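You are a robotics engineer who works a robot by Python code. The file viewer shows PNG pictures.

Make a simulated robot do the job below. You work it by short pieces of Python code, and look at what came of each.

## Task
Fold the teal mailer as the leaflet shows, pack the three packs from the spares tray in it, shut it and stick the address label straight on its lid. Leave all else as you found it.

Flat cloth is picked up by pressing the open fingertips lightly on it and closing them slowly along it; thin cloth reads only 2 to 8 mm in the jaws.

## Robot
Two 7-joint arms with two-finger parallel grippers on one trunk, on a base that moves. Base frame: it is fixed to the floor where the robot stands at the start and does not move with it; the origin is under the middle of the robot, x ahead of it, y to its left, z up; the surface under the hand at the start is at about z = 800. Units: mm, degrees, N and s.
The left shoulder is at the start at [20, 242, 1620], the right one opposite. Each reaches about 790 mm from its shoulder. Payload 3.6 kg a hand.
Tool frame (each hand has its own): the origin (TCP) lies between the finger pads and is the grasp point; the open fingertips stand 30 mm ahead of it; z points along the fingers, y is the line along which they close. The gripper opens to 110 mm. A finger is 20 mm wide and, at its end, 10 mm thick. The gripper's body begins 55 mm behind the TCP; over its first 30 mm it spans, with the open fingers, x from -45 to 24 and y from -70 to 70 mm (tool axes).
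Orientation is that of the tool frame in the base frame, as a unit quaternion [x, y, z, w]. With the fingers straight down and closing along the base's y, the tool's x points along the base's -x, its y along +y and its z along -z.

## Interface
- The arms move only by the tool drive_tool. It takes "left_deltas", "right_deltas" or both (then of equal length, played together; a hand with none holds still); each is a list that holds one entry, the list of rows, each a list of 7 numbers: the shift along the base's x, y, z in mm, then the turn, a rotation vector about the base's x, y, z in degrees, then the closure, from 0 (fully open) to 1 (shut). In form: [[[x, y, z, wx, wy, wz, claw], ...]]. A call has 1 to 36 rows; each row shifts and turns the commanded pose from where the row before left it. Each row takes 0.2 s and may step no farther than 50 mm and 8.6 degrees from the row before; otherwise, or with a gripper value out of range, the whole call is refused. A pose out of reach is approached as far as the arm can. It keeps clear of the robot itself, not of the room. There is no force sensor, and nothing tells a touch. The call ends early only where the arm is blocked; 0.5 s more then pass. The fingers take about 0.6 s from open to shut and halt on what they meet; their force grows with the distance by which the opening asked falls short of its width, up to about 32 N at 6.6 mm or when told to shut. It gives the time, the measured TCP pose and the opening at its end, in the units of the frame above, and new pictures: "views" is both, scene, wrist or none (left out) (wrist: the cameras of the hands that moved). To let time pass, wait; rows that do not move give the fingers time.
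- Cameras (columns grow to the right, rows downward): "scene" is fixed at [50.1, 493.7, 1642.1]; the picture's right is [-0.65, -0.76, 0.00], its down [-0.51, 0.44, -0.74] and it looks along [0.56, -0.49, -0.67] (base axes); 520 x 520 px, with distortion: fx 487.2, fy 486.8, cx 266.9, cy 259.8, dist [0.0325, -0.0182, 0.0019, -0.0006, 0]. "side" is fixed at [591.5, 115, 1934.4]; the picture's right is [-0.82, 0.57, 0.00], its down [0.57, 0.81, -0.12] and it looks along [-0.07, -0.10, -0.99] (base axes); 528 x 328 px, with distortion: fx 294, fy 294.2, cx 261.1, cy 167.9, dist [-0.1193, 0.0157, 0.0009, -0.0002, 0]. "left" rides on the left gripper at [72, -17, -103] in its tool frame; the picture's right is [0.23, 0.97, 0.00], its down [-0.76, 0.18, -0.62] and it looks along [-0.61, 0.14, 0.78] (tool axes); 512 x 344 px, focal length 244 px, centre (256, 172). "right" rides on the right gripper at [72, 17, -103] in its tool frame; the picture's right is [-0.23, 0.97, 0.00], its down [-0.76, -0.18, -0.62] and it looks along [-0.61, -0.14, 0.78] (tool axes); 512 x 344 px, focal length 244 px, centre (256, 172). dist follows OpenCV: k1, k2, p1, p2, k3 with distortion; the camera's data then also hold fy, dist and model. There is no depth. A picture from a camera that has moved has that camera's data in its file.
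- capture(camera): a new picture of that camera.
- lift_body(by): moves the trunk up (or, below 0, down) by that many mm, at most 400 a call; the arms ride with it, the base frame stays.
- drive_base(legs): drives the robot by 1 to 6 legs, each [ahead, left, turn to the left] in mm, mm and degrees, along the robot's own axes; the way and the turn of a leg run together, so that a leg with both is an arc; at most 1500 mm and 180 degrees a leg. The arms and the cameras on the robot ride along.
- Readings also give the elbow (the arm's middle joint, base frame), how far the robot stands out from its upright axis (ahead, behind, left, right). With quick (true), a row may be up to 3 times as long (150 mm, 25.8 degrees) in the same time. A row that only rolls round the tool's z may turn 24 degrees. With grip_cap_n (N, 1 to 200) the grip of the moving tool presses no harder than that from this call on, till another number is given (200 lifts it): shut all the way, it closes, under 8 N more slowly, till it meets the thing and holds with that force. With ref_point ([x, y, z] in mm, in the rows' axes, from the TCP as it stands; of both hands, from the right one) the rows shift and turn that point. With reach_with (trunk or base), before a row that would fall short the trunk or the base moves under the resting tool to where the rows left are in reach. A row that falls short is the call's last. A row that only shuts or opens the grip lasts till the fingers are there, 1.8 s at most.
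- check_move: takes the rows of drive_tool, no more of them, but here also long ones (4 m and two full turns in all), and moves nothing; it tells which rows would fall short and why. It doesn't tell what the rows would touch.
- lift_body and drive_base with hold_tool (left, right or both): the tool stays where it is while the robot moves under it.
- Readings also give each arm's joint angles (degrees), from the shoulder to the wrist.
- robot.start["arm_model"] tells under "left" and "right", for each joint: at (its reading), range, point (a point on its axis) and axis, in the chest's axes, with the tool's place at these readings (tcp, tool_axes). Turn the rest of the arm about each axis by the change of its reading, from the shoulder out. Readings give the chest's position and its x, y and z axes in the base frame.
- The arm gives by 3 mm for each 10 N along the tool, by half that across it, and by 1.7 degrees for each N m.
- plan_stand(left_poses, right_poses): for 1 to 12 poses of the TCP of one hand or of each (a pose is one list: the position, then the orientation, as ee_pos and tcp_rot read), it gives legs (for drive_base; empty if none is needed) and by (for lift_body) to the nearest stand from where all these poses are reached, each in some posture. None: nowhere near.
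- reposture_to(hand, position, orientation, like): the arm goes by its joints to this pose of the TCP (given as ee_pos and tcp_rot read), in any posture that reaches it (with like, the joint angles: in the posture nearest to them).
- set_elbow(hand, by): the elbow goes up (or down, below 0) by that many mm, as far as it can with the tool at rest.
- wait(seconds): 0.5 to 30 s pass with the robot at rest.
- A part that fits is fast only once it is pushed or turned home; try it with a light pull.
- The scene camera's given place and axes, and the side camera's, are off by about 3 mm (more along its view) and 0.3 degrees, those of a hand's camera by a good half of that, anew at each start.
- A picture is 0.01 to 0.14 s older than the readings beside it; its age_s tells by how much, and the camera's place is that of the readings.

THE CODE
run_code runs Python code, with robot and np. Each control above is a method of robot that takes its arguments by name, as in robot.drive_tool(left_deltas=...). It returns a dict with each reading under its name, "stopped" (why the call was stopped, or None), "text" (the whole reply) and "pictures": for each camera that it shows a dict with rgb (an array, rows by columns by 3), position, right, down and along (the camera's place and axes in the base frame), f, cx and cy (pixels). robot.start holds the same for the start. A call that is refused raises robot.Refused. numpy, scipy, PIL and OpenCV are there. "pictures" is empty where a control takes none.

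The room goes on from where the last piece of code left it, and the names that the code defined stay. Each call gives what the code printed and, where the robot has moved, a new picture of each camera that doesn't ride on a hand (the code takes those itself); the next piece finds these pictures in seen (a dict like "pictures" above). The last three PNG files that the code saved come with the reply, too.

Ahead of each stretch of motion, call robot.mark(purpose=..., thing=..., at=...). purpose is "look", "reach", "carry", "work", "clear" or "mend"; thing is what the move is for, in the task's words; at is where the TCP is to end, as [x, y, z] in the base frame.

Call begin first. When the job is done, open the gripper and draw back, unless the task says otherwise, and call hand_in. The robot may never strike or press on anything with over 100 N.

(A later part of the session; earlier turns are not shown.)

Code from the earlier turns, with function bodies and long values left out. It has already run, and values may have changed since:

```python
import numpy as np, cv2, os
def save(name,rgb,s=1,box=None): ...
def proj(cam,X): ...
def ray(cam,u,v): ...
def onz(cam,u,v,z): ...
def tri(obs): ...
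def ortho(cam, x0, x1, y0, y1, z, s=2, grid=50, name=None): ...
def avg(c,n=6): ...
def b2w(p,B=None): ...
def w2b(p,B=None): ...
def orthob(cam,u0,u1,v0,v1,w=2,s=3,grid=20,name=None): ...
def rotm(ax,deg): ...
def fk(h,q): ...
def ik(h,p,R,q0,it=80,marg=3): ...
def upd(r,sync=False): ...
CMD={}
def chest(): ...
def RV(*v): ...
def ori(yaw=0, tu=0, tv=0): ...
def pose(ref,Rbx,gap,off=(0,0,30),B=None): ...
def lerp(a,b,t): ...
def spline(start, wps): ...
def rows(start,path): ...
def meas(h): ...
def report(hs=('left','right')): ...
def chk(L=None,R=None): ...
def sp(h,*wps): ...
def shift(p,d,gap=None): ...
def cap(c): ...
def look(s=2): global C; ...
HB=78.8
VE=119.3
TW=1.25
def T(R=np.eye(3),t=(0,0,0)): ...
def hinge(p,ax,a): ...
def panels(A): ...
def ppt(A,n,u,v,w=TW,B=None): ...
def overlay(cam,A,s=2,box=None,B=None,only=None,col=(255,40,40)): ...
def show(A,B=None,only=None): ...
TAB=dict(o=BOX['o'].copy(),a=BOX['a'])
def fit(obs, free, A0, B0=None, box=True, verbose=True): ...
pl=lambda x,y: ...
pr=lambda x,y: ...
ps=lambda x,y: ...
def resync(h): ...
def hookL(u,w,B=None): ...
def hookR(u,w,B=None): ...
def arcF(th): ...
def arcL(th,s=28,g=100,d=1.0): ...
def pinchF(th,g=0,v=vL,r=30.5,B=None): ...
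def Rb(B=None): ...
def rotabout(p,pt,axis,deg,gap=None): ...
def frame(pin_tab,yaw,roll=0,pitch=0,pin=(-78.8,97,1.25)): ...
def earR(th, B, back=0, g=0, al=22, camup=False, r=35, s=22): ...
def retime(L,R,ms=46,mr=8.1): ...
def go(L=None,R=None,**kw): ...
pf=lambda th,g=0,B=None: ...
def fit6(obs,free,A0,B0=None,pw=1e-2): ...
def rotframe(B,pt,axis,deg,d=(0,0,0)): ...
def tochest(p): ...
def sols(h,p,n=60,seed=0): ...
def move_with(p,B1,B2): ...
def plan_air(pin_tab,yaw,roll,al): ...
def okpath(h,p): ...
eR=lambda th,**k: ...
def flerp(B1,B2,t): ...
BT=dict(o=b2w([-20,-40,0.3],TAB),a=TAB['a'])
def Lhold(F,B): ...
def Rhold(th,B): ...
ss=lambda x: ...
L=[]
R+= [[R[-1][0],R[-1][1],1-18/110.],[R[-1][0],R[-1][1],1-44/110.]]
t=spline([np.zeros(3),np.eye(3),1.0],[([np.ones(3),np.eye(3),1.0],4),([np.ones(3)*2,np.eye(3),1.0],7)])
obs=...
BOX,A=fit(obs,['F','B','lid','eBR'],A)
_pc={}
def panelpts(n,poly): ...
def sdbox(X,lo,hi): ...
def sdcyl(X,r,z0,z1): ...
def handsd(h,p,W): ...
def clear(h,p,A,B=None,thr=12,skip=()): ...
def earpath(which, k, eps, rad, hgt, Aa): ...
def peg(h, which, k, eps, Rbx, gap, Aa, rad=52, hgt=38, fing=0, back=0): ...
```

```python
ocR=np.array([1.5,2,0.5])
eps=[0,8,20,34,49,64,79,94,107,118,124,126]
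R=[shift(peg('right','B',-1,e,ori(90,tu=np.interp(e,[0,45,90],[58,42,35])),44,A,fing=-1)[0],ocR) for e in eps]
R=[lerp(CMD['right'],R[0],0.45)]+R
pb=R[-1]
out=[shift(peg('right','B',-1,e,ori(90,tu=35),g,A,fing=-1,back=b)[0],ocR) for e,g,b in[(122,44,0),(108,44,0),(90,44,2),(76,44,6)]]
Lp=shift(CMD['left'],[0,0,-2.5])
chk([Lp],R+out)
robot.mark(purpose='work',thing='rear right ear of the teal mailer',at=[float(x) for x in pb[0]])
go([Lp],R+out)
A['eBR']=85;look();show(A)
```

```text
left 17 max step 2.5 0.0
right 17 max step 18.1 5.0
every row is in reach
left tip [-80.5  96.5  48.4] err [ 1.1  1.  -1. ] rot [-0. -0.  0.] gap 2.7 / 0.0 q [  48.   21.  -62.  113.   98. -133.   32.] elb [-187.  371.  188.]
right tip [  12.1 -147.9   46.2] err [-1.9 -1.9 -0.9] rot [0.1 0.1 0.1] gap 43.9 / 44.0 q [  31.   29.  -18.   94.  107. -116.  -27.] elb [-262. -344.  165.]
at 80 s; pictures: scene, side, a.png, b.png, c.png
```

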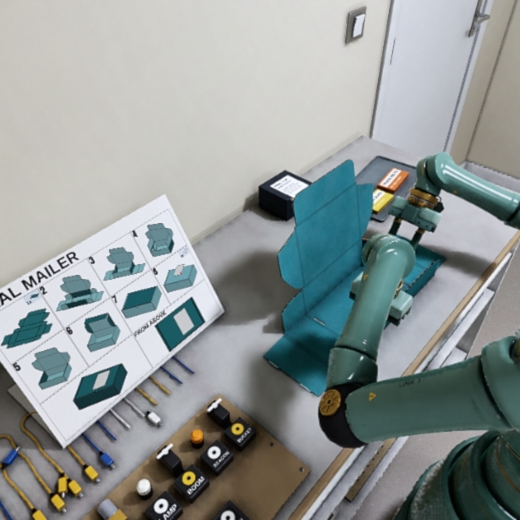

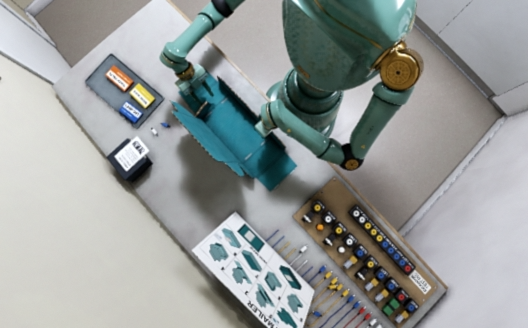

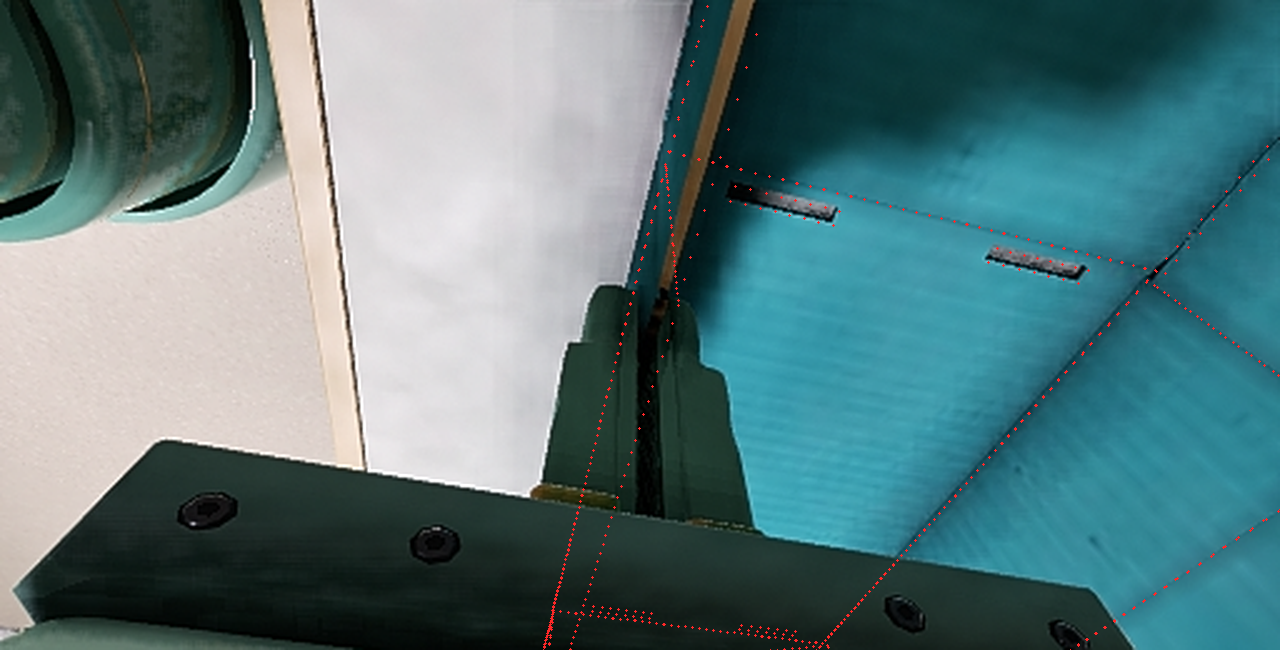

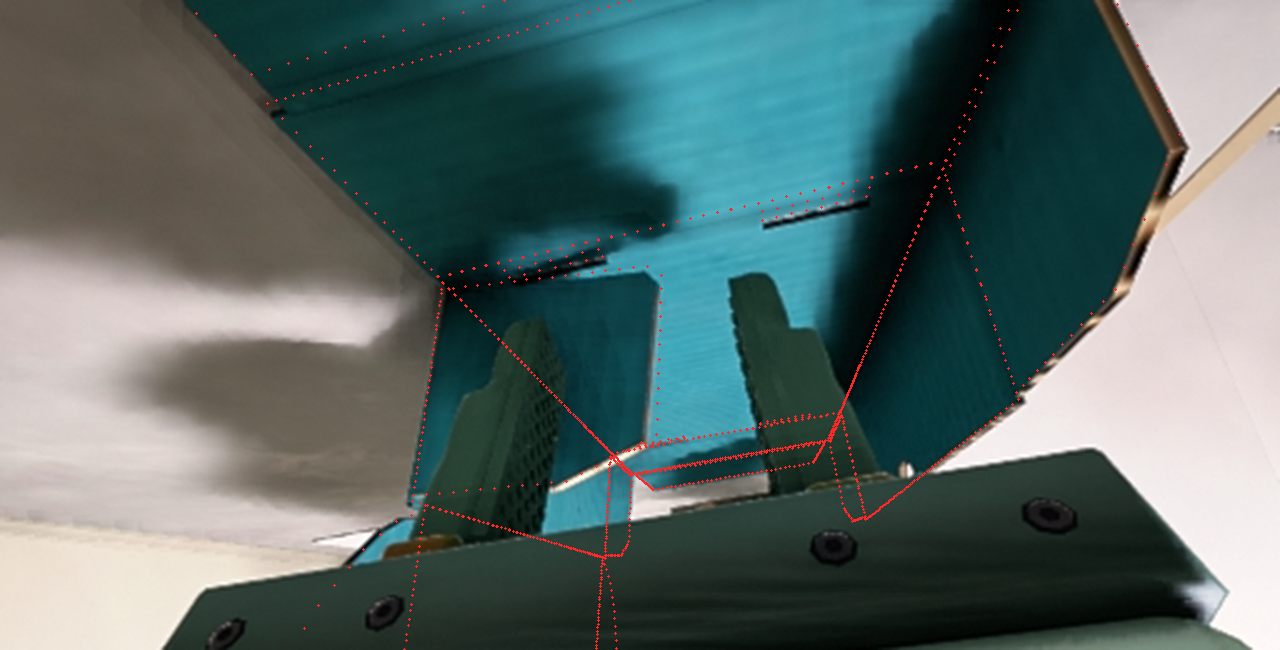

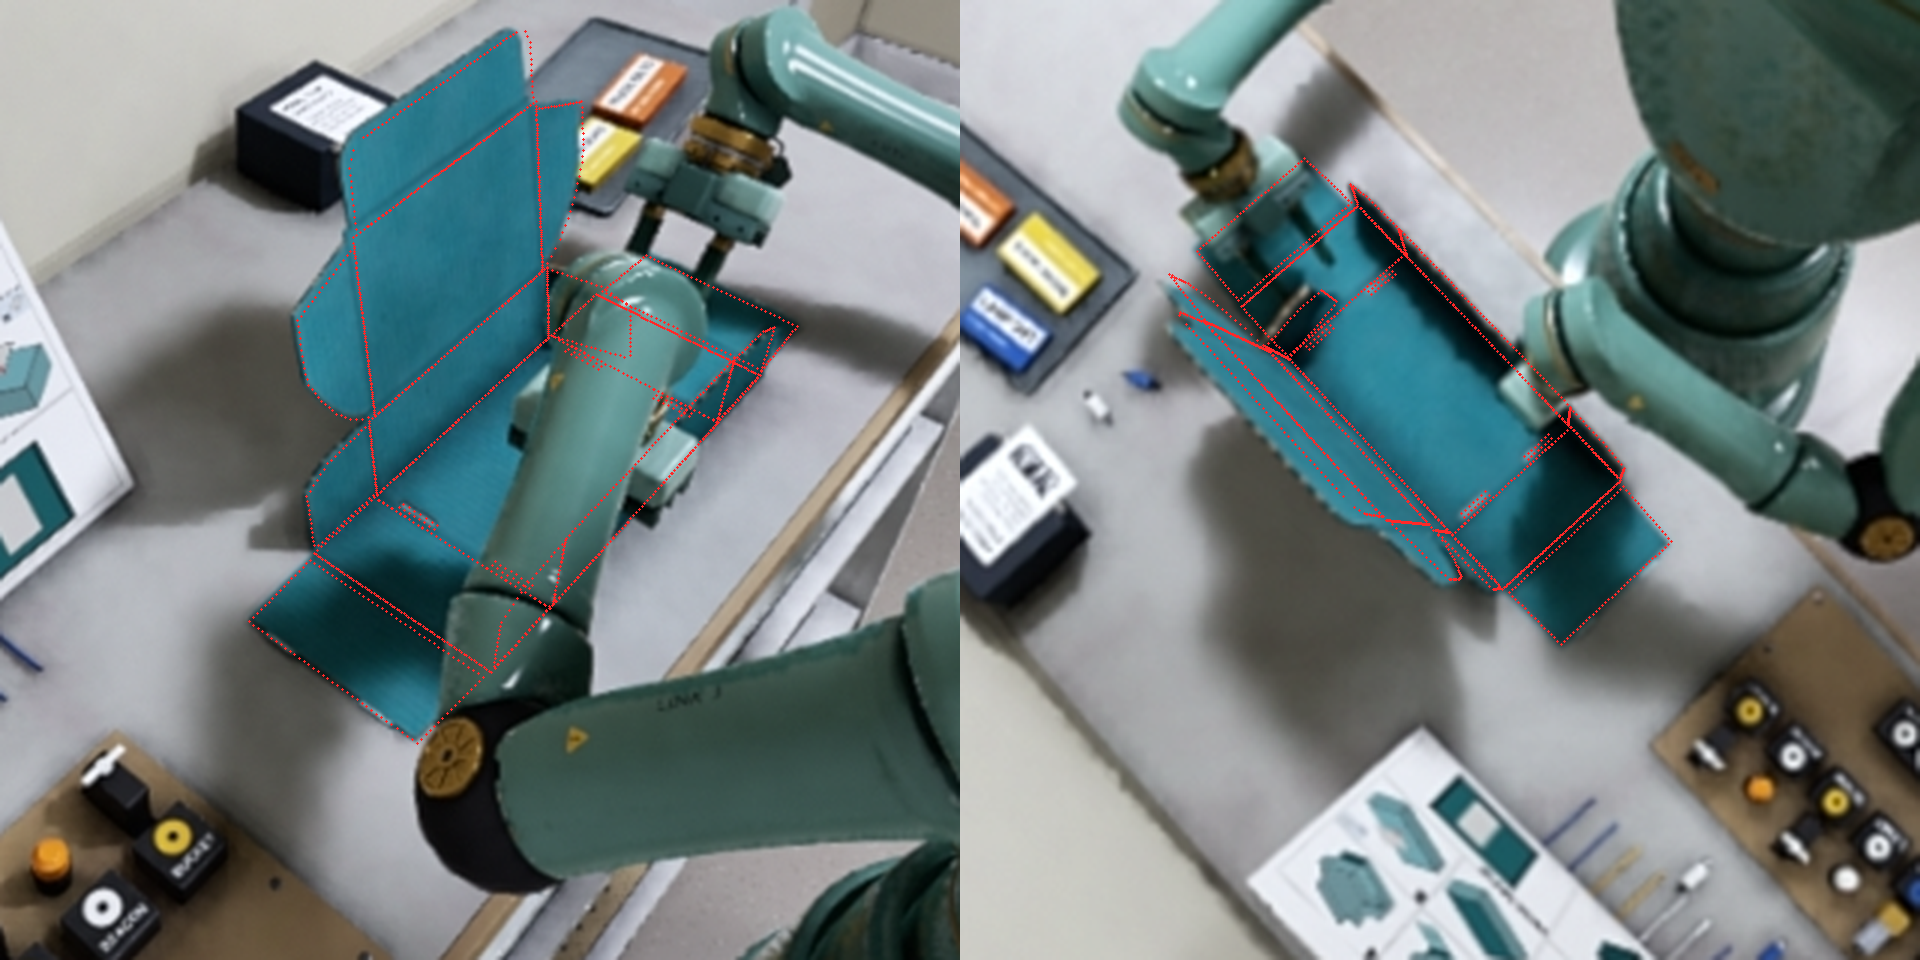

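```python
A['eBR']=87;A['B']=79
oF=ori(90,tu=30)
pf_=lambda e,b=0,hg=38,rad=52:shift(peg('right','F',-1,e,oF,2,A,fing=0,back=b,hgt=hg,rad=rad)[0],ocR)
w1=pose([-35,-185,88],oF,10);w2=pose([-92,-190,80],oF,2)
R=sp('right',(w1,3),(w2,3),(pf_(0,5),3))
eps=[6,19,34,49,64,79,94,107,118,124,126]
R2=[pf_(e) for e in eps]+[pf_(122),pf_(108),pf_(90,2),pf_(76,6)]
for p in R: print(np.round(w2b(p[0]+p[1]@[0,0,30])),clear('right',p,A))
for e in [0,45,90,126]: print(e,clear('right',pf_(e),{**A,'eFR':e}))
chk(R=R+R2)
```

```text
[   5. -155.   58.] 
[ -15. -173.   77.] 
[ -35. -185.   88.] 
[ -57. -188.   87.] 
[ -80. -190.   84.] 
[ -92. -190.   80.] 
[ -94. -184.   68.] f-/eFR:6
[ -94. -175.   49.] f-/eFR:4
[ -94. -169.   40.] f-/eFR:-2
0 f+/eFR:11 f-/eFR:-3
45 f+/eFR:6 f-/eFR:-1
90 f+/eFR:-1 f-/eFR:-1
126 f+/eFR:-0 f-/eFR:7
right 24 max step 33.0 2.4
every row is in reach
at 80 s; pictures: scene, side
```

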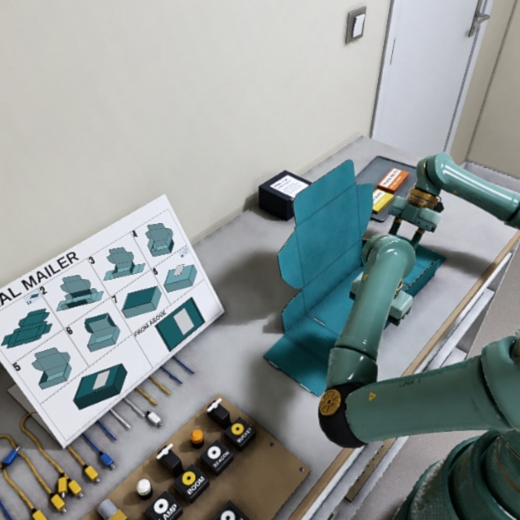

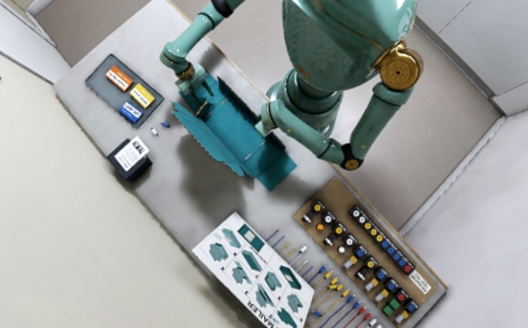

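```python
w2=pose([-98,-190,80],oF,2)
R=sp('right',(w1,3),(w2,3),(pf_(0,10),3))
robot.mark(purpose='work',thing='front right ear of the teal mailer',at=[float(x) for x in pf_(126)[0]])
go(R=R+[pf_(0)]+R2[:-1])
A['eFR']=87
holdR=lambda w,g,v=-62:shift(pose([-78.8,v,w],ori(90),g),ocR)
R=sp('right',(shift(pf_(84,8),[-8,-8,30],8),2),(shift(pose([-62,-112,96],ori(90,tu=15),24),ocR),3),(holdR(88,30),3),(holdR(28,24),4))
for p in R: print(np.round(w2b(p[0]+p[1]@[0,0,30])),clear('right',p,A,thr=8))
chk(R=R)
```

```text
right tip [ -29.2 -132.2   40.2] err [-4.2 -3.   0.9] rot [-0.1  0.1 -0.2] gap 0.0 / 2.0 q [  25.   30.  -20.  105.  102. -117.  -19.] elb [-288. -351.  159.]
[ -29. -140.   51.] f-/eFR:7
[ -35. -150.   69.] 
[ -43. -142.   82.] 
[ -52. -127.   92.] 
[ -60. -110.   96.] 
[-68. -91.  95.] 
[-74. -70.  92.] 
[-77. -60.  88.] 
[-77. -60.  77.] 
[-77. -60.  57.] 
[-77. -60.  37.] 
[-77. -60.  28.] 
right 12 max step 25.0 6.1
every row is in reach
at 85 s; pictures: scene, side
```

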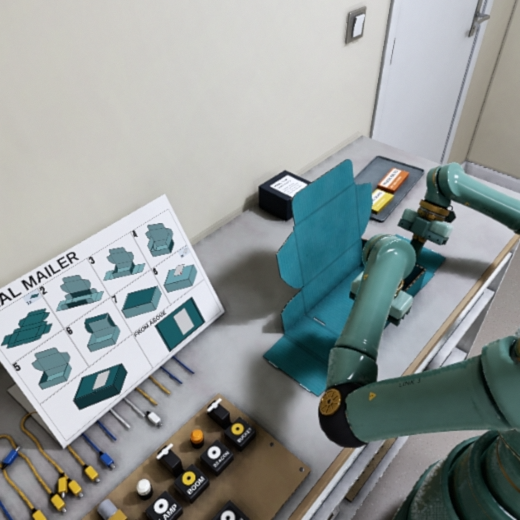

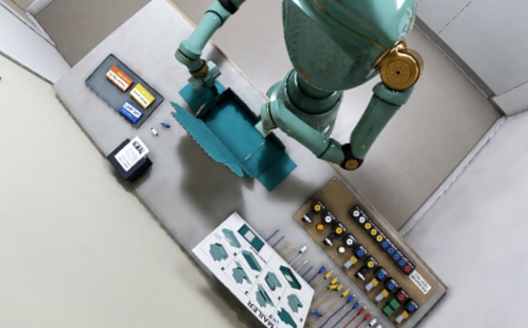

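```python
R=[shift(p,[1.5,0.5,0]) for p in R]
robot.mark(purpose='reach',thing='front wall of the teal mailer, to hold it',at=[float(x) for x in R[-1][0]])
go(R=R)
look();show(A)
```

```text
right tip [-78.7 -62.3  29. ] err [-2.9 -2.8  0.5] rot [-0.1 -0.1 -0.1] gap 23.9 / 24.0 q [  44.   25.  -58.  113.   98. -138.   29.] elb [-209. -311.  181.]
at 88 s; pictures: scene, side, a.png, b.png, c.png
```

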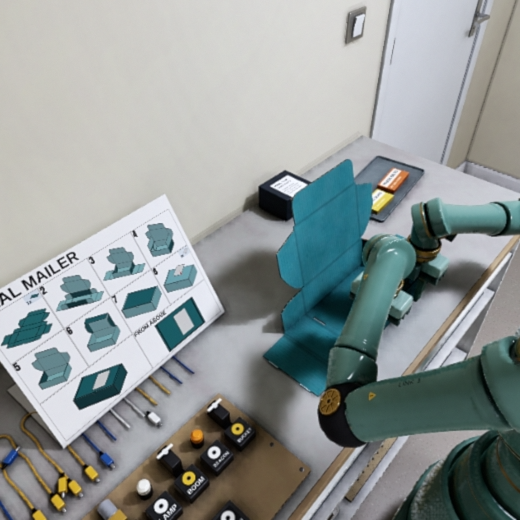

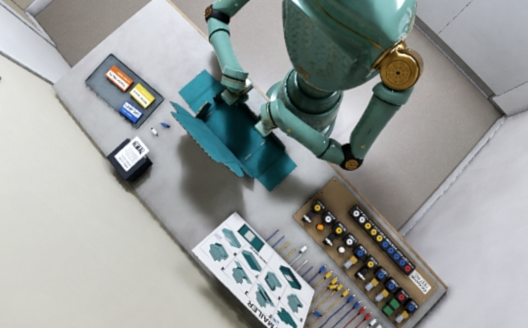

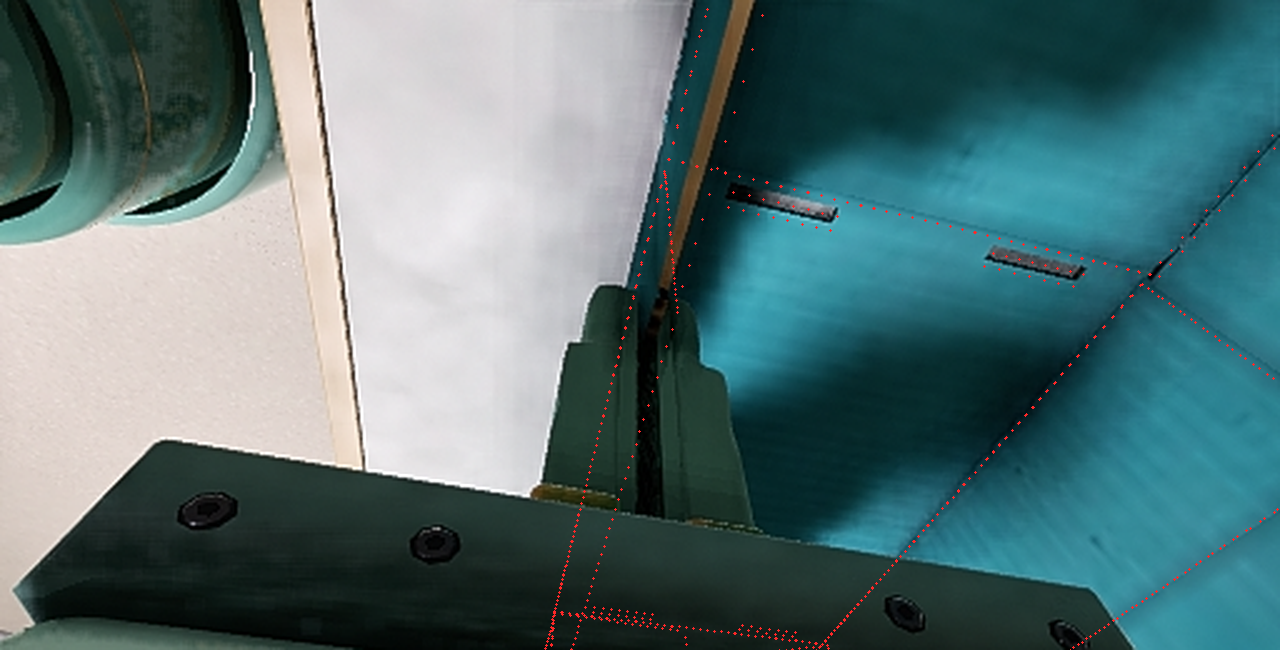

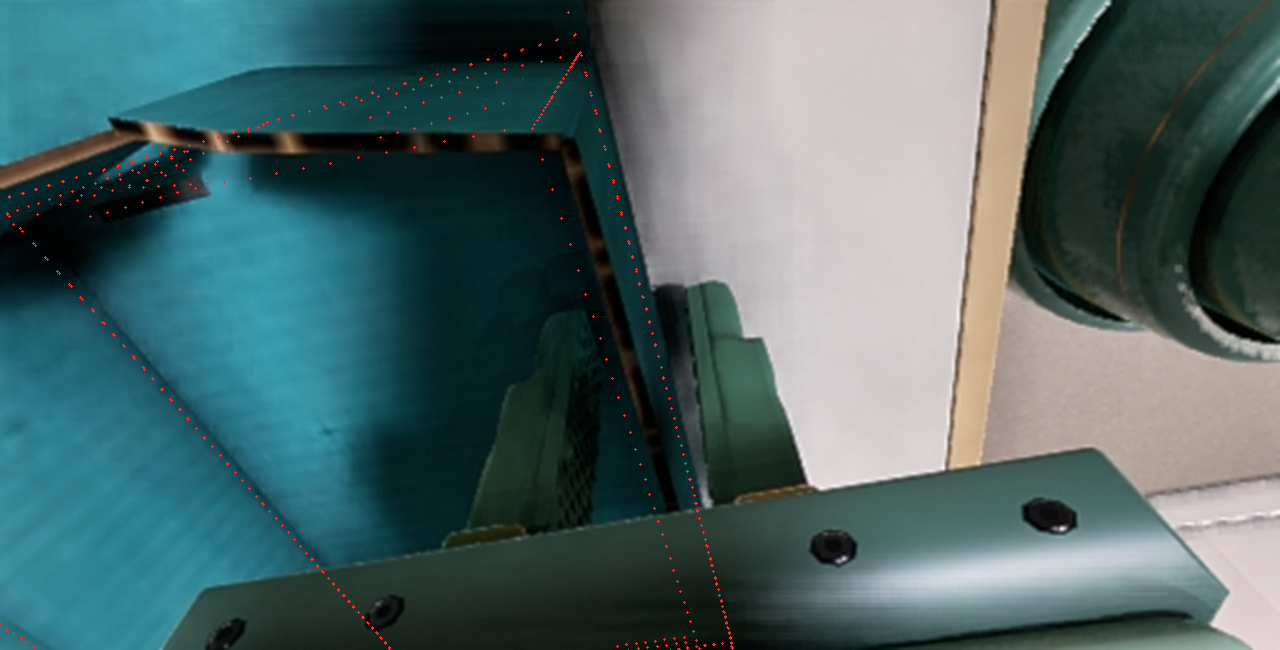

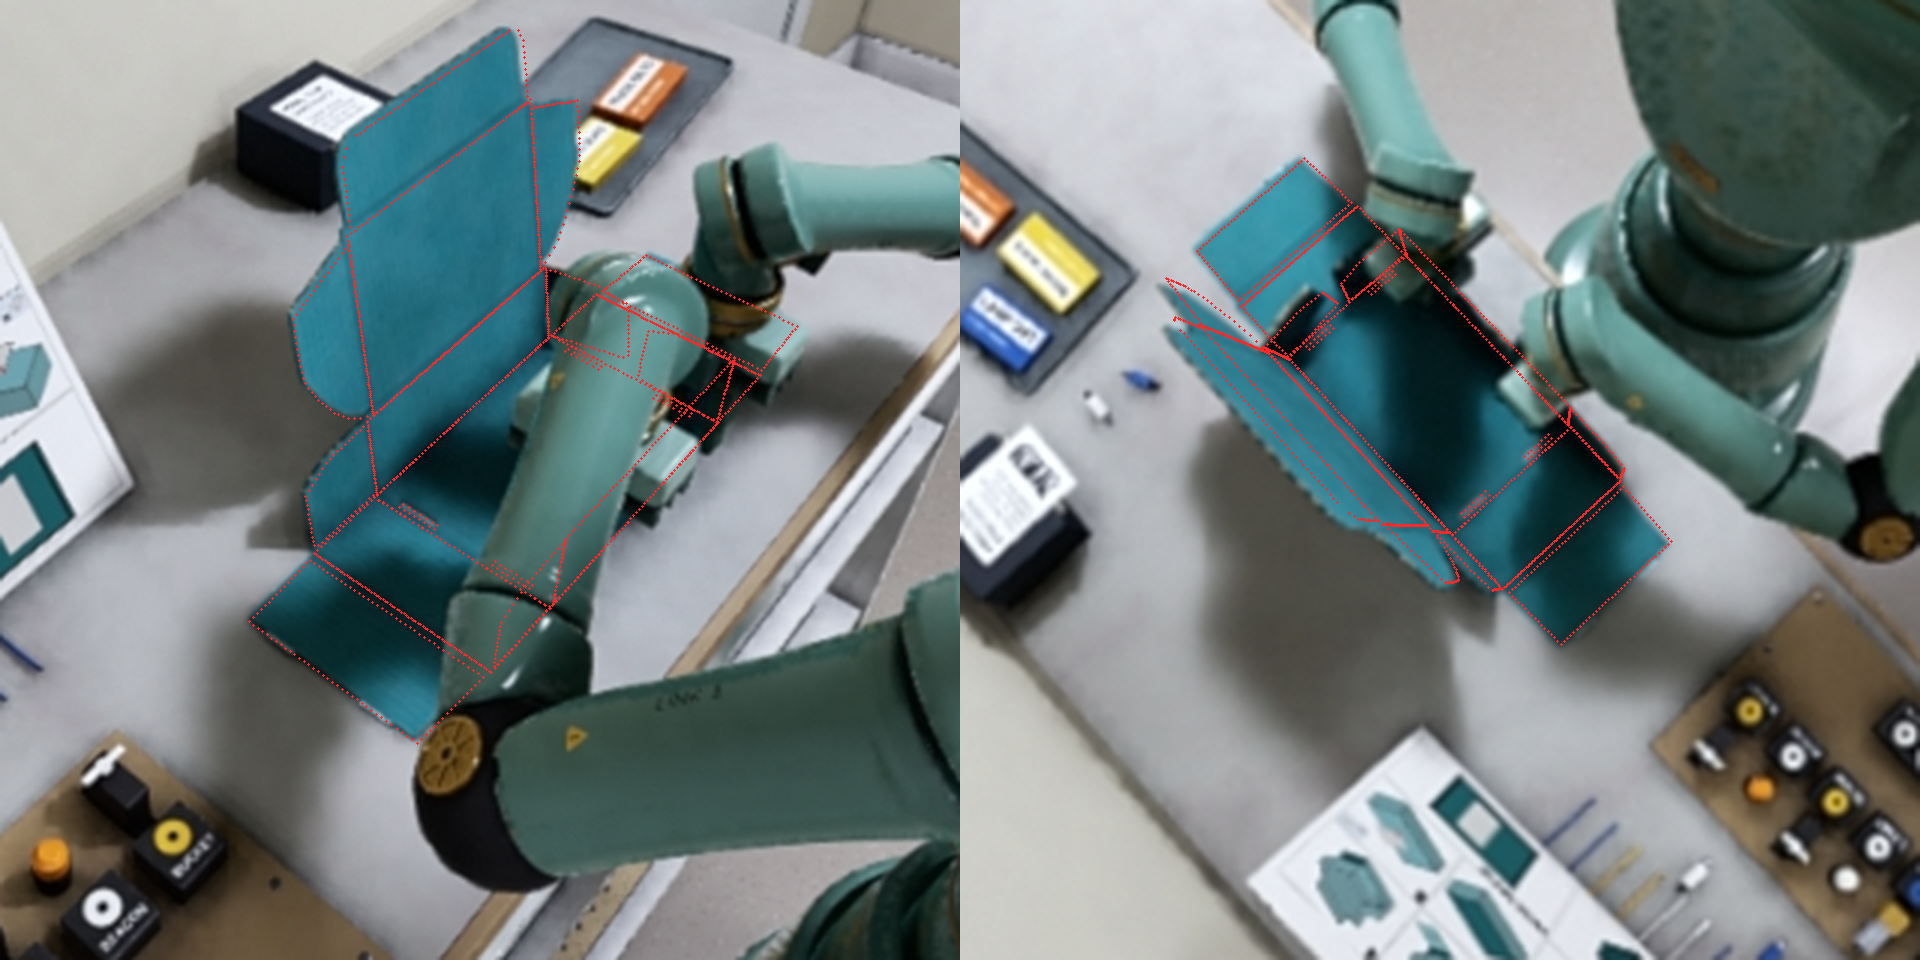

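```python
obs=[(*pr(570,141),'F',-151.3,-119.3,1.25),(*pr(225,143),'eFR',-146,-168,1.25),(*pr(110,123),'eFR',-133.5,-193.5,1.25),(*pr(252,70),'eFR',-85,-193.5,0),(*pr(207,194),'base',26,-113.5),(*pr(105,222),'base',58,-113.5),(*pr(592,60),'F',-80,-119.3,0)]
Br,Ar=fit(obs,['F','eFR'],A)
m=meas('right');print(w2b(m[0],Br))
```

```text
box in table frame [-21.6 -40.8] yaw -0.18 {'F': np.float64(89.0), 'eFR': np.float64(78.2)} res mm [[-0.3, -0.3], [0.4, -0.4], [-0.3, 0.5], [0.2, -0.2], [-0.2, 0.4], [-1.1, 0.6], [1.3, 0.0]]
[-76.39528811 -64.65324928  59.        ]
at 88 s; pictures: none, as the robot has not moved
```

```python
BOX=dict(o=b2w([-20.3,-41.8,0],TAB),a=TAB['a']-0.15);A.update(eFR=78,F=89.5,B=78.5,lid=-1)
Rc_=shift(CMD['right'],[-1.5,0,0],0)
ocL=np.array([-1.,-1,1.3])
oFL=ori(-90,tu=-30)
pl_=lambda e,b=0:shift(peg('left','F',1,e,oFL,0,A,back=b)[0],ocL)
Lo=shift(CMD['left'],[0,0,0],22)
L1=[CMD['left']]*2+[Lo]+spline(Lo,[(shift(Lo,[0,12,38]),2),(shift(pose([-99,182,84],oFL,0),ocL),4),(pl_(0,10),3)])
L2=[pl_(e) for e in [0,6,19,34,49,64,79,94,108,120,129,132,127,112,92]]
pb_=lambda e,b=0,rad=52:shift(peg('left','B',1,e,ori(-90,tu=-np.interp(e,[0,45,90],[50,42,35])),0,A,back=b,rad=rad)[0],ocL)
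L3=spline(L2[-1],[(shift(pose([10,195,45],ori(-90,tu=-38),0),ocL),3),(shift(pose([82,216,42],ori(-90,tu=-48),0),ocL),3),(pb_(0,14,75),2),(pb_(0,5),2)])
L4=[pb_(e) for e in [6,19,34,49,64,79,94,107,119,126,128,123,108,88]]
for p in L1: print(np.round(w2b(p[0]+p[1]@[0,0,30])),clear('left',p,A,thr=8))
A2={**A,'eFL':86}
for p in L3: print(np.round(w2b(p[0]+p[1]@[0,0,30])),clear('left',p,A2,thr=8))
for e in [0,20,45,90,128]: print(e,clear('left',pb_(e),{**A2,'eBL':e}))
print('wrist',np.round(w2b(pb_(0,14,75)[0]+pb_(0,14,75)[1]@[0,0,-190],TAB)),'cam',np.round(w2b(pb_(0,14,75)[0]+pb_(0,14,75)[1]@[72,-17,-103],TAB)))
chk(L1+L2,[Rc_]);chk([L2[-1]]+L3+L4)
```

```text
[-81.  94.  49.] f+/F:-3 f-/F:0
[-81.  94.  49.] f+/F:-3 f-/F:0
[-81.  94.  49.] 
[-81.  98.  68.] 
[-81. 106.  87.] 
[-84. 123.  87.] 
[-90. 148.  87.] 
[-97. 171.  87.] 
[-100.  181.   85.] 
[-100.  178.   72.] 
[-101.  173.   51.] 
[-102.  170.   40.] f+/eFL:5
[-22. 141.  42.] f+/eFL:8
[ -7. 171.  44.] 
[  9. 194.  46.] 
[ 30. 206.  46.] 
[ 57. 214.  45.] 
[ 81. 215.  43.] 
[103. 206.  38.] f-/eBL:6
[114. 193.  34.] 
[109. 179.  35.] f-/eBL:2
[105. 170.  36.] f-/eBL:-2
0 f+/eBL:8 f-/eBL:-6
20 f+/eBL:8 f-/eBL:-2
45 f+/eBL:5 f-/eBL:-0
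90 f+/eBL:-1 f-/eBL:-1 bar/wL:-1
128 f+/eBL:-0 f-/eBL:6 bar/lid:12 bar/wL:-6
wrist [ 95. 320. 175.] cam [ 78. 299.  64.]
left 27 max step 30.2 8.7
right 27 max step 1.5 0.0
every row is in reach
left 25 max step 70.9 25.3
every row is in reach
at 88 s; pictures: scene, side
```

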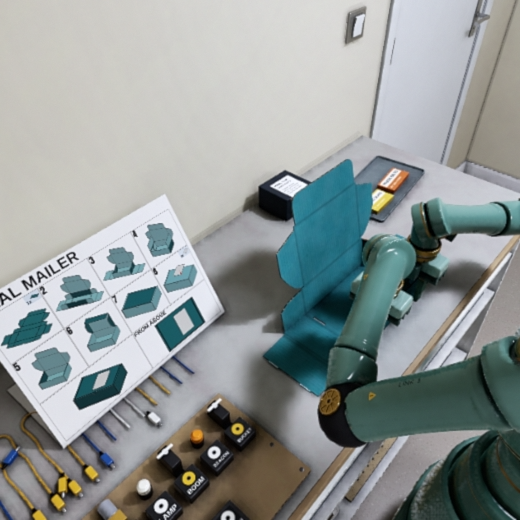

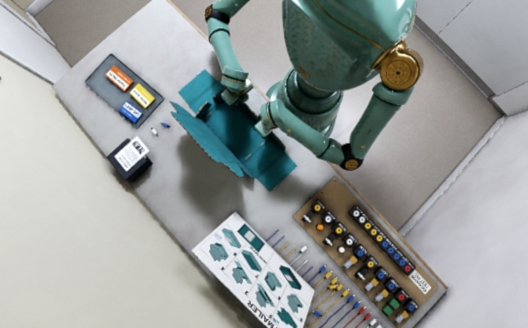

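```python
pb_=lambda e,b=0,rad=52:shift(peg('left','B',1,e,ori(-90,tu=-np.interp(e,[0,45,90],[50,42,37]),tv=np.interp(e,[0,40,100],[6,0,-17])),0,A,back=b,rad=rad)[0],ocL)
L3=spline(L2[-1],[(shift(pose([10,195,45],ori(-90,tu=-38),0),ocL),3),(shift(pose([82,218,42],ori(-90,tu=-48,tv=3),0),ocL),3),(pb_(0,14,75),2),(pb_(0,7),2)])
L4=[pb_(e) for e in [5,19,34,49,64,79,94,107,119,127,129,124,108,88]]
for e in [0,20,45,70,90,110,129]: print(e,clear('left',pb_(e),{**A2,'eBL':e}))
chk([L2[-1]]+L3+L4)
robot.mark(purpose='work',thing='front left ear of the teal mailer',at=[float(x) for x in pl_(132)[0]])
if go(L1+L2,[Rc_,Rc_,Rc_,shift(Rc_,[0,0,-2.5])]):
    robot.mark(purpose='work',thing='rear left ear of the teal mailer',at=[float(x) for x in pb_(129)[0]])
    go(L3+L4+[pb_(80,12)])
A.update(eFL=86,eBL=86)
look();show(A)
```

```text
0 f+/eBL:9 f-/eBL:-6
20 f+/eBL:8 f-/eBL:-1
45 f+/eBL:5 f-/eBL:-1
70 f+/eBL:2 f-/eBL:-1 bar/wL:11
90 f+/eBL:-1 f-/eBL:-1
110 f+/eBL:1 f-/eBL:3
129 f+/eBL:1 f-/eBL:6
left 25 max step 70.9 25.3
every row is in reach
left tip [-26.2 127.2  39.5] err [ 1.5  0.5 -1.5] rot [ 0.  -0.1  0.2] gap 0.0 / 0.0 q [  31.   25.  -33.  106.   94. -109.  -11.] elb [-252.  402.  153.]
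right tip [-79.4 -64.3  29.7] err [-3.2 -3.3  3.7] rot [-0.1 -0.1 -0.3] gap 2.5 / 0.0 q [  44.   26.  -59.  113.   98. -137.   29.] elb [-211. -314.  177.]
left tip [ 39.2 151.9  48.9] err [-0.1  1.9 -0.3] rot [ 0.  -0.3  0.2] gap 0.0 / 0.0 q [ 30.  23. -23.  98.  90. -99. -35.] elb [-259.  393.  147.]
at 100 s; pictures: scene, side, a.png, b.png, c.png
```

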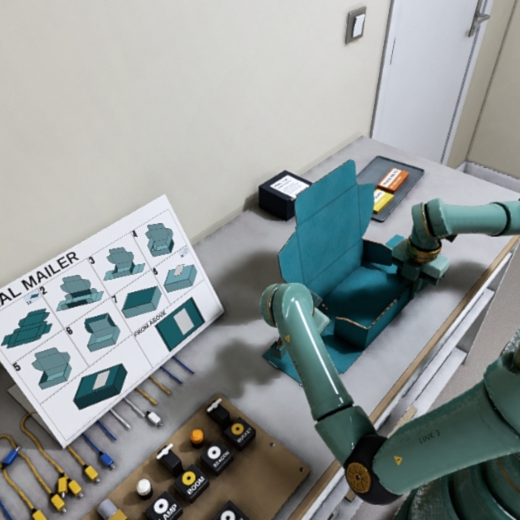

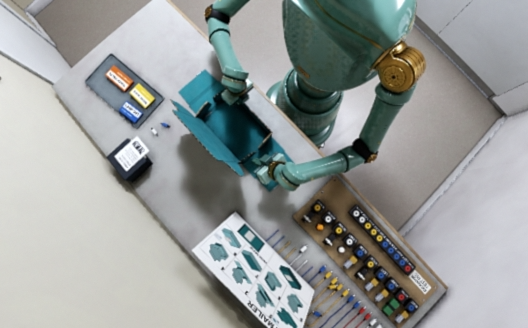

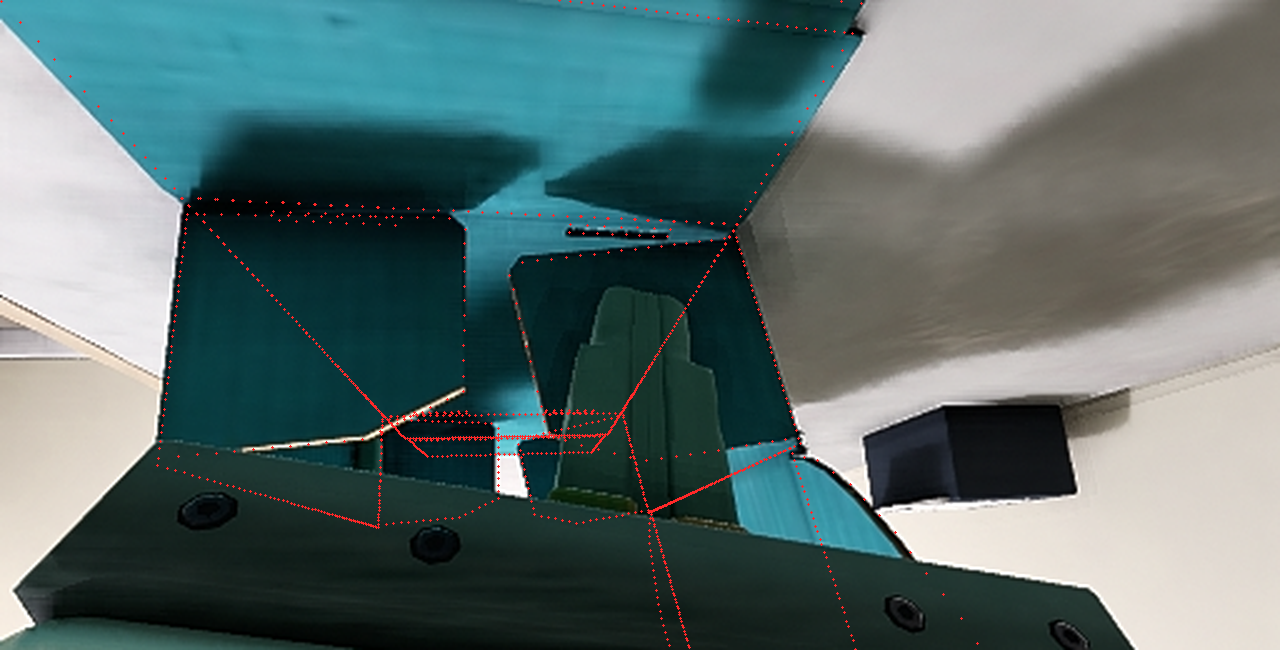

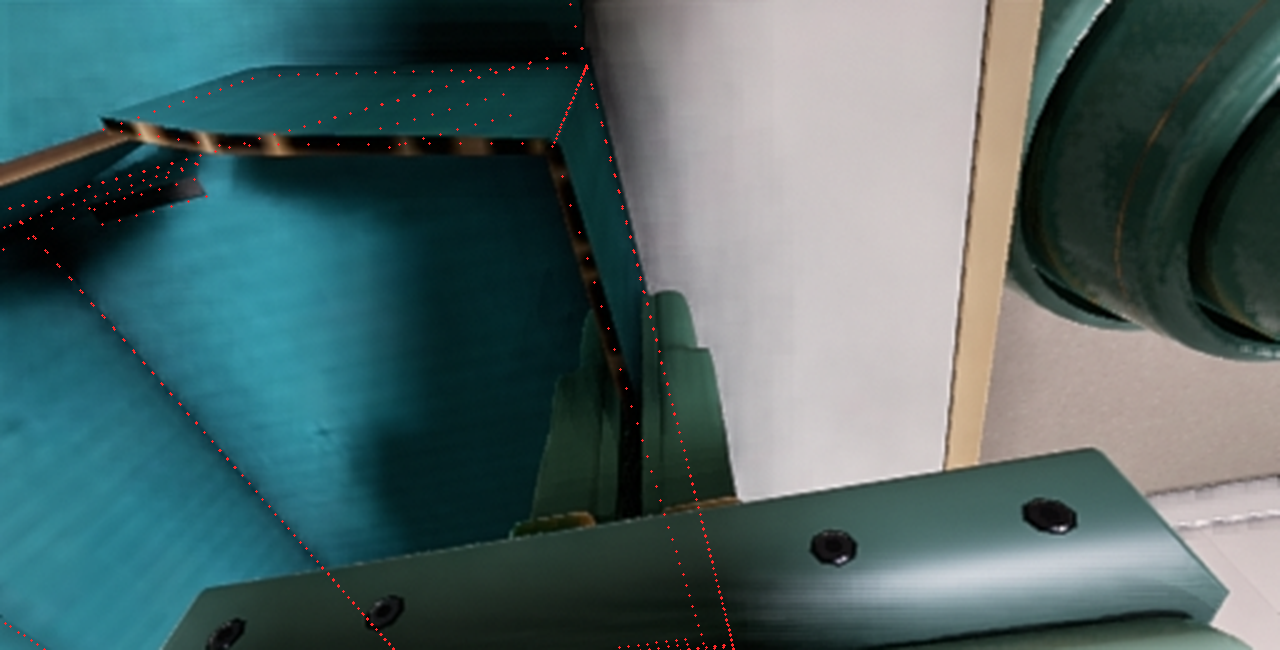

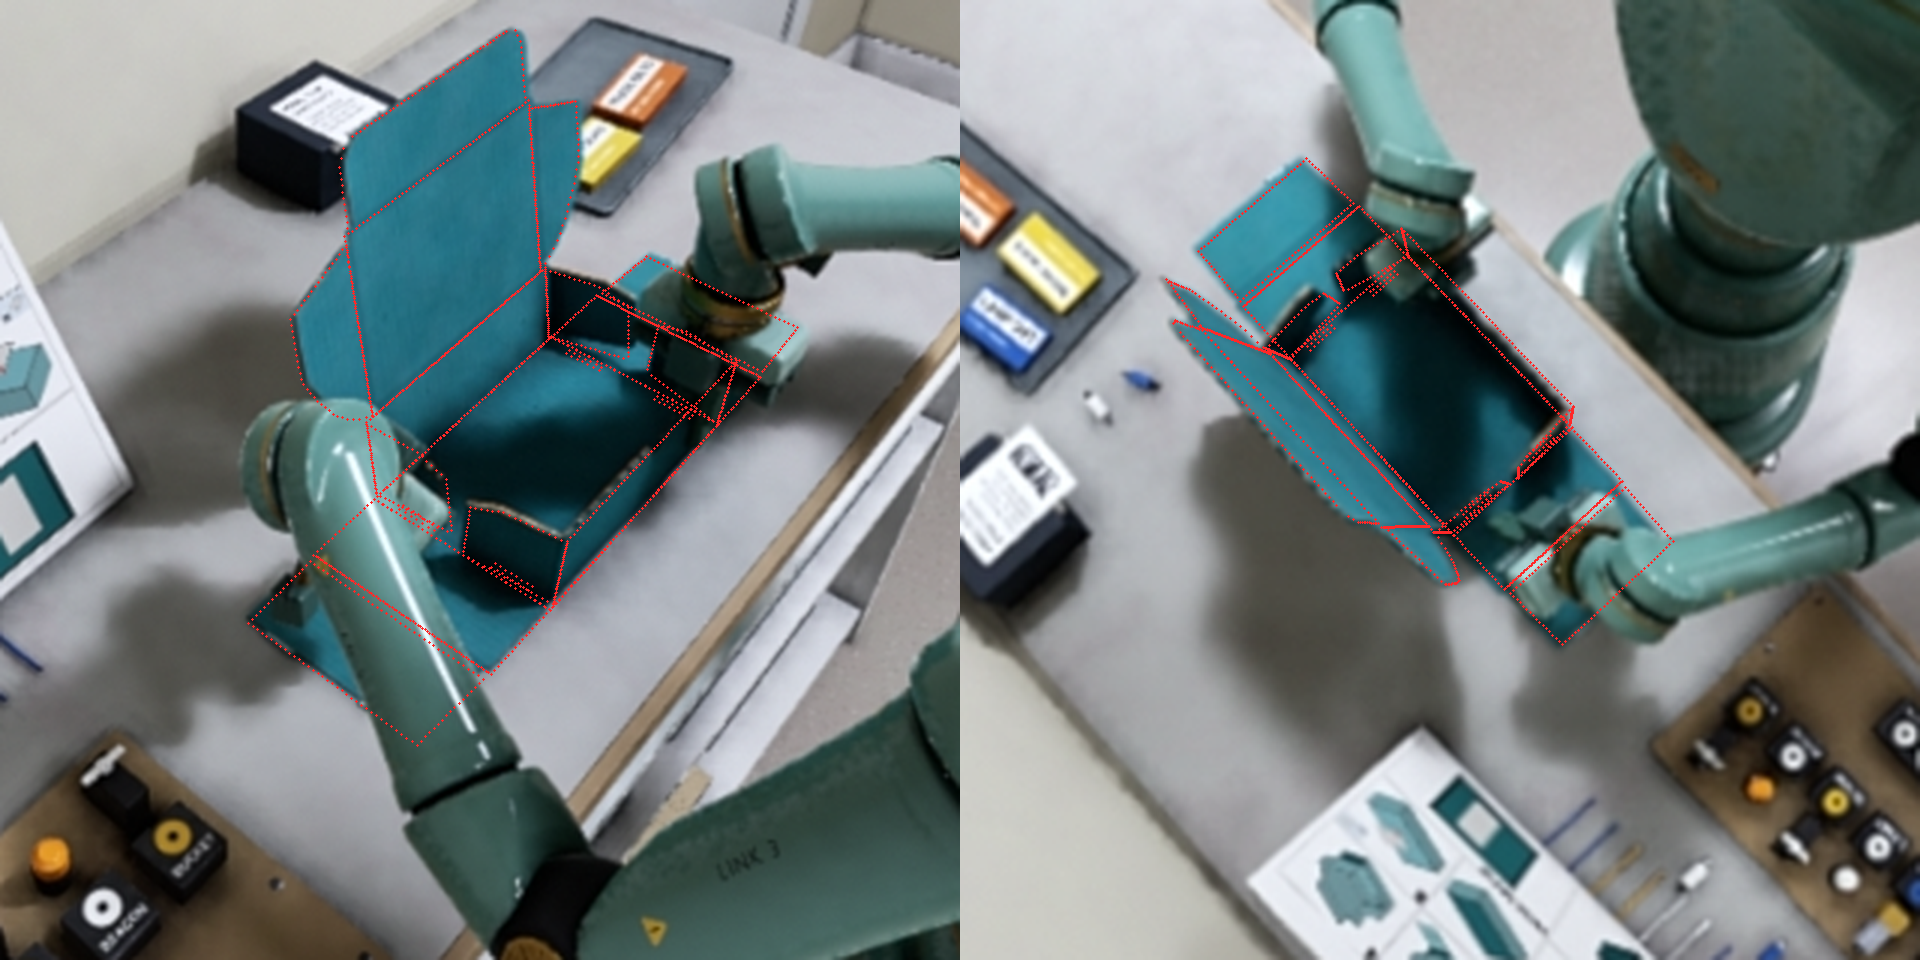

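```python
def sidepose(h,k,sA,tA,iA,tilt,gap,rho,u=-25,back=0,Aa=None,tv=0):
    # inner finger's tip against the outer face of the inner panel, rho from the strip
    m='L' if k>0 else 'R';Ax={**(Aa or A),'s'+m:sA,'t'+m:tA,'i'+m:iA};M=panels(Ax)['i'+m][0]
    pt=M[:3,:3]@np.array([u,k*(201.7+rho),0])+M[:3,3];nrm=M[:3,:3]@np.array([0,0,-1.])
    Rbx=ori(0,tu=-k*tilt,tv=tv);f=-k
    ys=[f*gap/2,f*(gap/2+8)];cs=np.array([[0,y,30] for y in ys]);cen=np.array([0,np.mean(ys),30]);d=((cs-cen)@Rbx.T)@nrm
    return pose(pt+nrm*(-d.min()+back),Rbx,gap,off=cen),Ax
def under(k,vv,w,tilt=45,u=-25): return pose([u,k*vv,w],ori(0,tu=-k*tilt),0)
ph1=[(14,6,45,46),(24,10,45,44),(35,13,43,43),(47,15,40,43),(59,16,36,43),(71,17,31,43),(82,18,26,43),(90,19,22,43)]
def ph2(k,h,sig,tilt,m,rho,u=-25):
    # choose the gap so that the outer pad stands m mm outside the outer wall's top
    g=0
    for _ in range(12):
        p,Ax=sidepose(h,k,90,sig/2,sig/2,tilt,g,rho,u)
        if m is None: break
        top=(b2w([u,k*124.0,70])-p[0])@p[1];g=float(np.clip(g+(k*top[1]+m-g/2),0,108))
    return p,Ax,g
def showside(h,k,oc):
    for s,t,tl,rho in ph1:
        p,Ax=sidepose(h,k,s,t,t,tl,0,rho);print(s,t,np.round(w2b(p[0]+p[1]@[0,0,30])),clear(h,p,Ax,thr=8))
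    for sig,tl,m,rho in PH2:
        p,Ax,g=ph2(k,h,sig,tl,m,rho);print(sig,'gap',round(g),np.round(w2b(p[0]+p[1]@[0,-k*g/2,30])),np.round(w2b(p[0]+p[1]@[0,k*g/2,30])),clear(h,p,Ax,thr=8))
PH2=[(50,20,14,42),(65,18,16,41),(80,17,14,40),(95,16,10,40),(110,14,6,40),(125,11,3,41),(140,8,2,44),(152,5,1,48),(162,2,0.5,53),(170,0,0,57)]
showside('left',1,ocL)
```

```text
14 6 [-25. 246.  34.] f+/iL:-1 f-/iL:-6
24 10 [-25. 232.  58.] f+/iL:8 f-/iL:-4
35 13 [-25. 215.  80.] f+/iL:8 f-/iL:-2
47 15 [-25. 193.  98.] f+/iL:7 f-/iL:-1
59 16 [-25. 169. 110.] f+/iL:6 f-/iL:-1
71 17 [-25. 143. 117.] f+/iL:6 f-/iL:-1
82 18 [-25. 118. 117.] f+/iL:5 f-/iL:-1
90 19 [-25. 100. 114.] f+/iL:4 f-/iL:-1
50 gap 56 [-25.  93. 107.] [-25. 146.  88.] f-/iL:-1
65 gap 60 [-25.  86.  97.] [-25. 144.  78.] f-/iL:0
80 gap 58 [-25.  83.  86.] [-25. 138.  69.] f-/iL:0
95 gap 53 [-25.  82.  76.] [-25. 132.  62.] f+/eFL:7 f-/iL:0
110 gap 45 [-25.  82.  66.] [-25. 126.  55.] f+/eFL:2 f+/sL:3 f+/tL:7 f-/iL:0
125 gap 39 [-25.  85.  56.] [-25. 123.  48.] f+/eFL:-2 f+/sL:-1 f+/tL:4 f-/iL:1
140 gap 34 [-25.  89.  45.] [-25. 122.  40.] f+/eFL:-2 f+/sL:-2 f+/tL:3 f-/iL:1
152 gap 29 [-25.  93.  35.] [-25. 122.  32.] f+/eFL:-3 f+/sL:-2 f+/tL:1 f+/iL:8 f-/iL:1
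162 gap 24 [-25.  99.  26.] [-25. 123.  25.] f+/eFL:-2 f+/sL:-1 f+/tL:1 f+/iL:7 f-/iL:0
170 gap 19 [-25. 105.  19.] [-25. 124.  19.] f+/eFL:-1 f+/sL:0 f+/tL:0 f+/iL:7 f-/iL:0
at 100 s; pictures: none, as the robot has not moved
```

```python
def ph2(k,h,sig,tilt,m,rho,u=-25):
    g=30
    for _ in range(15):
        p,Ax=sidepose(h,k,90,sig/2,sig/2,tilt,g,rho,u)
        tip=w2b(p[0]+p[1]@[0,k*g/2,30]);g=float(np.clip(g+(124+m-k*tip[1]),0,108))
    return p,Ax,g
PH2=[(95,16,12,40),(110,14,8,40),(125,11,4,41),(140,8,2,44),(152,5,1,48),(162,2,0.5,53),(170,0,0,57)]
def stroke(h,k,oc):
    a=[sidepose(h,k,s,t,t,tl,g,rho)[0] for (s,t,tl,rho),g in zip(ph1,[0,0,0,0,0,0,10,28])]
    b=[sidepose(h,k,90,sg/2,sg/2,tl,g,rho)[0] for sg,tl,g,rho in[(50,20,46,42),(65,18,59,41),(80,17,59,40)]]
    c=[ph2(k,h,*x)[0] for x in PH2]
    return [[shift(p,oc) for p in x] for x in(a,b,c)]
for sig,tl,m,rho in PH2:
    p,Ax,g=ph2(1,'left',sig,tl,m,rho);print(sig,'gap',round(g),np.round(w2b(p[0]+p[1]@[0,-g/2,30])),np.round(w2b(p[0]+p[1]@[0,g/2,30])),clear('left',p,Ax,thr=8))
Sa,Sb,Sc=stroke('left',1,ocL)
RH0=list(CMD['right']);hbk=b2w([HB+1,0,0]);vax=Rb()[:,1].copy()
Rl=lambda d:rotabout(shift(RH0,[0,0,3*min(1,d/3)]),hbk,vax,d)
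BL=rotframe(BOX,hbk,vax,15)
La=sp('left',(shift(pose([10,235,70],ori(-50,tu=-40),0),ocL),6),(shift(under(1,298,22),ocL),7),(shift(under(1,280,10),ocL),2),(shift(under(1,258,10),ocL),3))
Ra=[RH0]*7+[Rl(d) for d in [1,4,8,12,14.5,15]]
for i,p in enumerate(La):
    d=([0]*7+[1,4,8,12,14.5,15]+[15]*9)[i];print(np.round(w2b(p[0]+p[1]@[0,0,30])),clear('left',p,A,B=rotframe(BOX,hbk,vax,d),thr=8))
chk(La+Sa+Sb+Sc,Ra+[Ra[-1]]*5+[Rl(7),RH0])
p=La[-4];print('wrist',np.round(w2b(p[0]+p[1]@[0,0,-195],TAB)),'bar',np.round(w2b(p[0]+p[1]@[0,70,-55],TAB)),np.round(w2b(p[0]+p[1]@[0,70,-110],TAB)))
```

```text
95 gap 57 [-25.  82.  76.] [-25. 136.  61.] f-/iL:0
110 gap 51 [-25.  82.  66.] [-25. 132.  54.] f+/eFL:7 f-/iL:0
125 gap 44 [-25.  85.  56.] [-25. 128.  47.] f+/eFL:3 f+/sL:4 f-/iL:1
140 gap 38 [-25.  89.  45.] [-25. 126.  39.] f+/eFL:1 f+/sL:2 f+/tL:7 f-/iL:1
152 gap 32 [-25.  93.  35.] [-25. 125.  32.] f+/eFL:0 f+/sL:1 f+/tL:5 f-/iL:1
162 gap 26 [-25.  99.  26.] [-25. 124.  25.] f+/eFL:-0 f+/sL:1 f+/tL:2 f-/iL:0
170 gap 19 [-25. 105.  19.] [-25. 124.  19.] f+/eFL:-1 f+/sL:0 f+/tL:0 f+/iL:7 f-/iL:0
[ 38. 155.  51.] 
[ 34. 167.  55.] 
[ 28. 184.  60.] 
[ 22. 203.  65.] 
[ 15. 220.  69.] 
[  9. 234.  71.] 
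[  3. 246.  70.] 
[ -3. 258.  65.] 
[-10. 269.  57.] 
[-16. 280.  49.] 
[-21. 289.  39.] 
[-25. 295.  31.] 
[-26. 297.  23.] 
[-26. 290.  16.] 
[-26. 279.  11.] f-/iL:5
[-26. 270.  11.] f+/iL:8 f-/iL:-2
[-26. 261.  11.] f+/iL:2 f-/iL:-6
[-26. 257.  11.] f+/iL:-1 f-/iL:-5
left 36 max step 30.2 10.5
right 36 max step 23.3 8.0
every row is in reach
wrist [-45. 396. 170.] bar [-45. 347.  22.] [-45. 386.  61.]
at 100 s; pictures: scene, side
```

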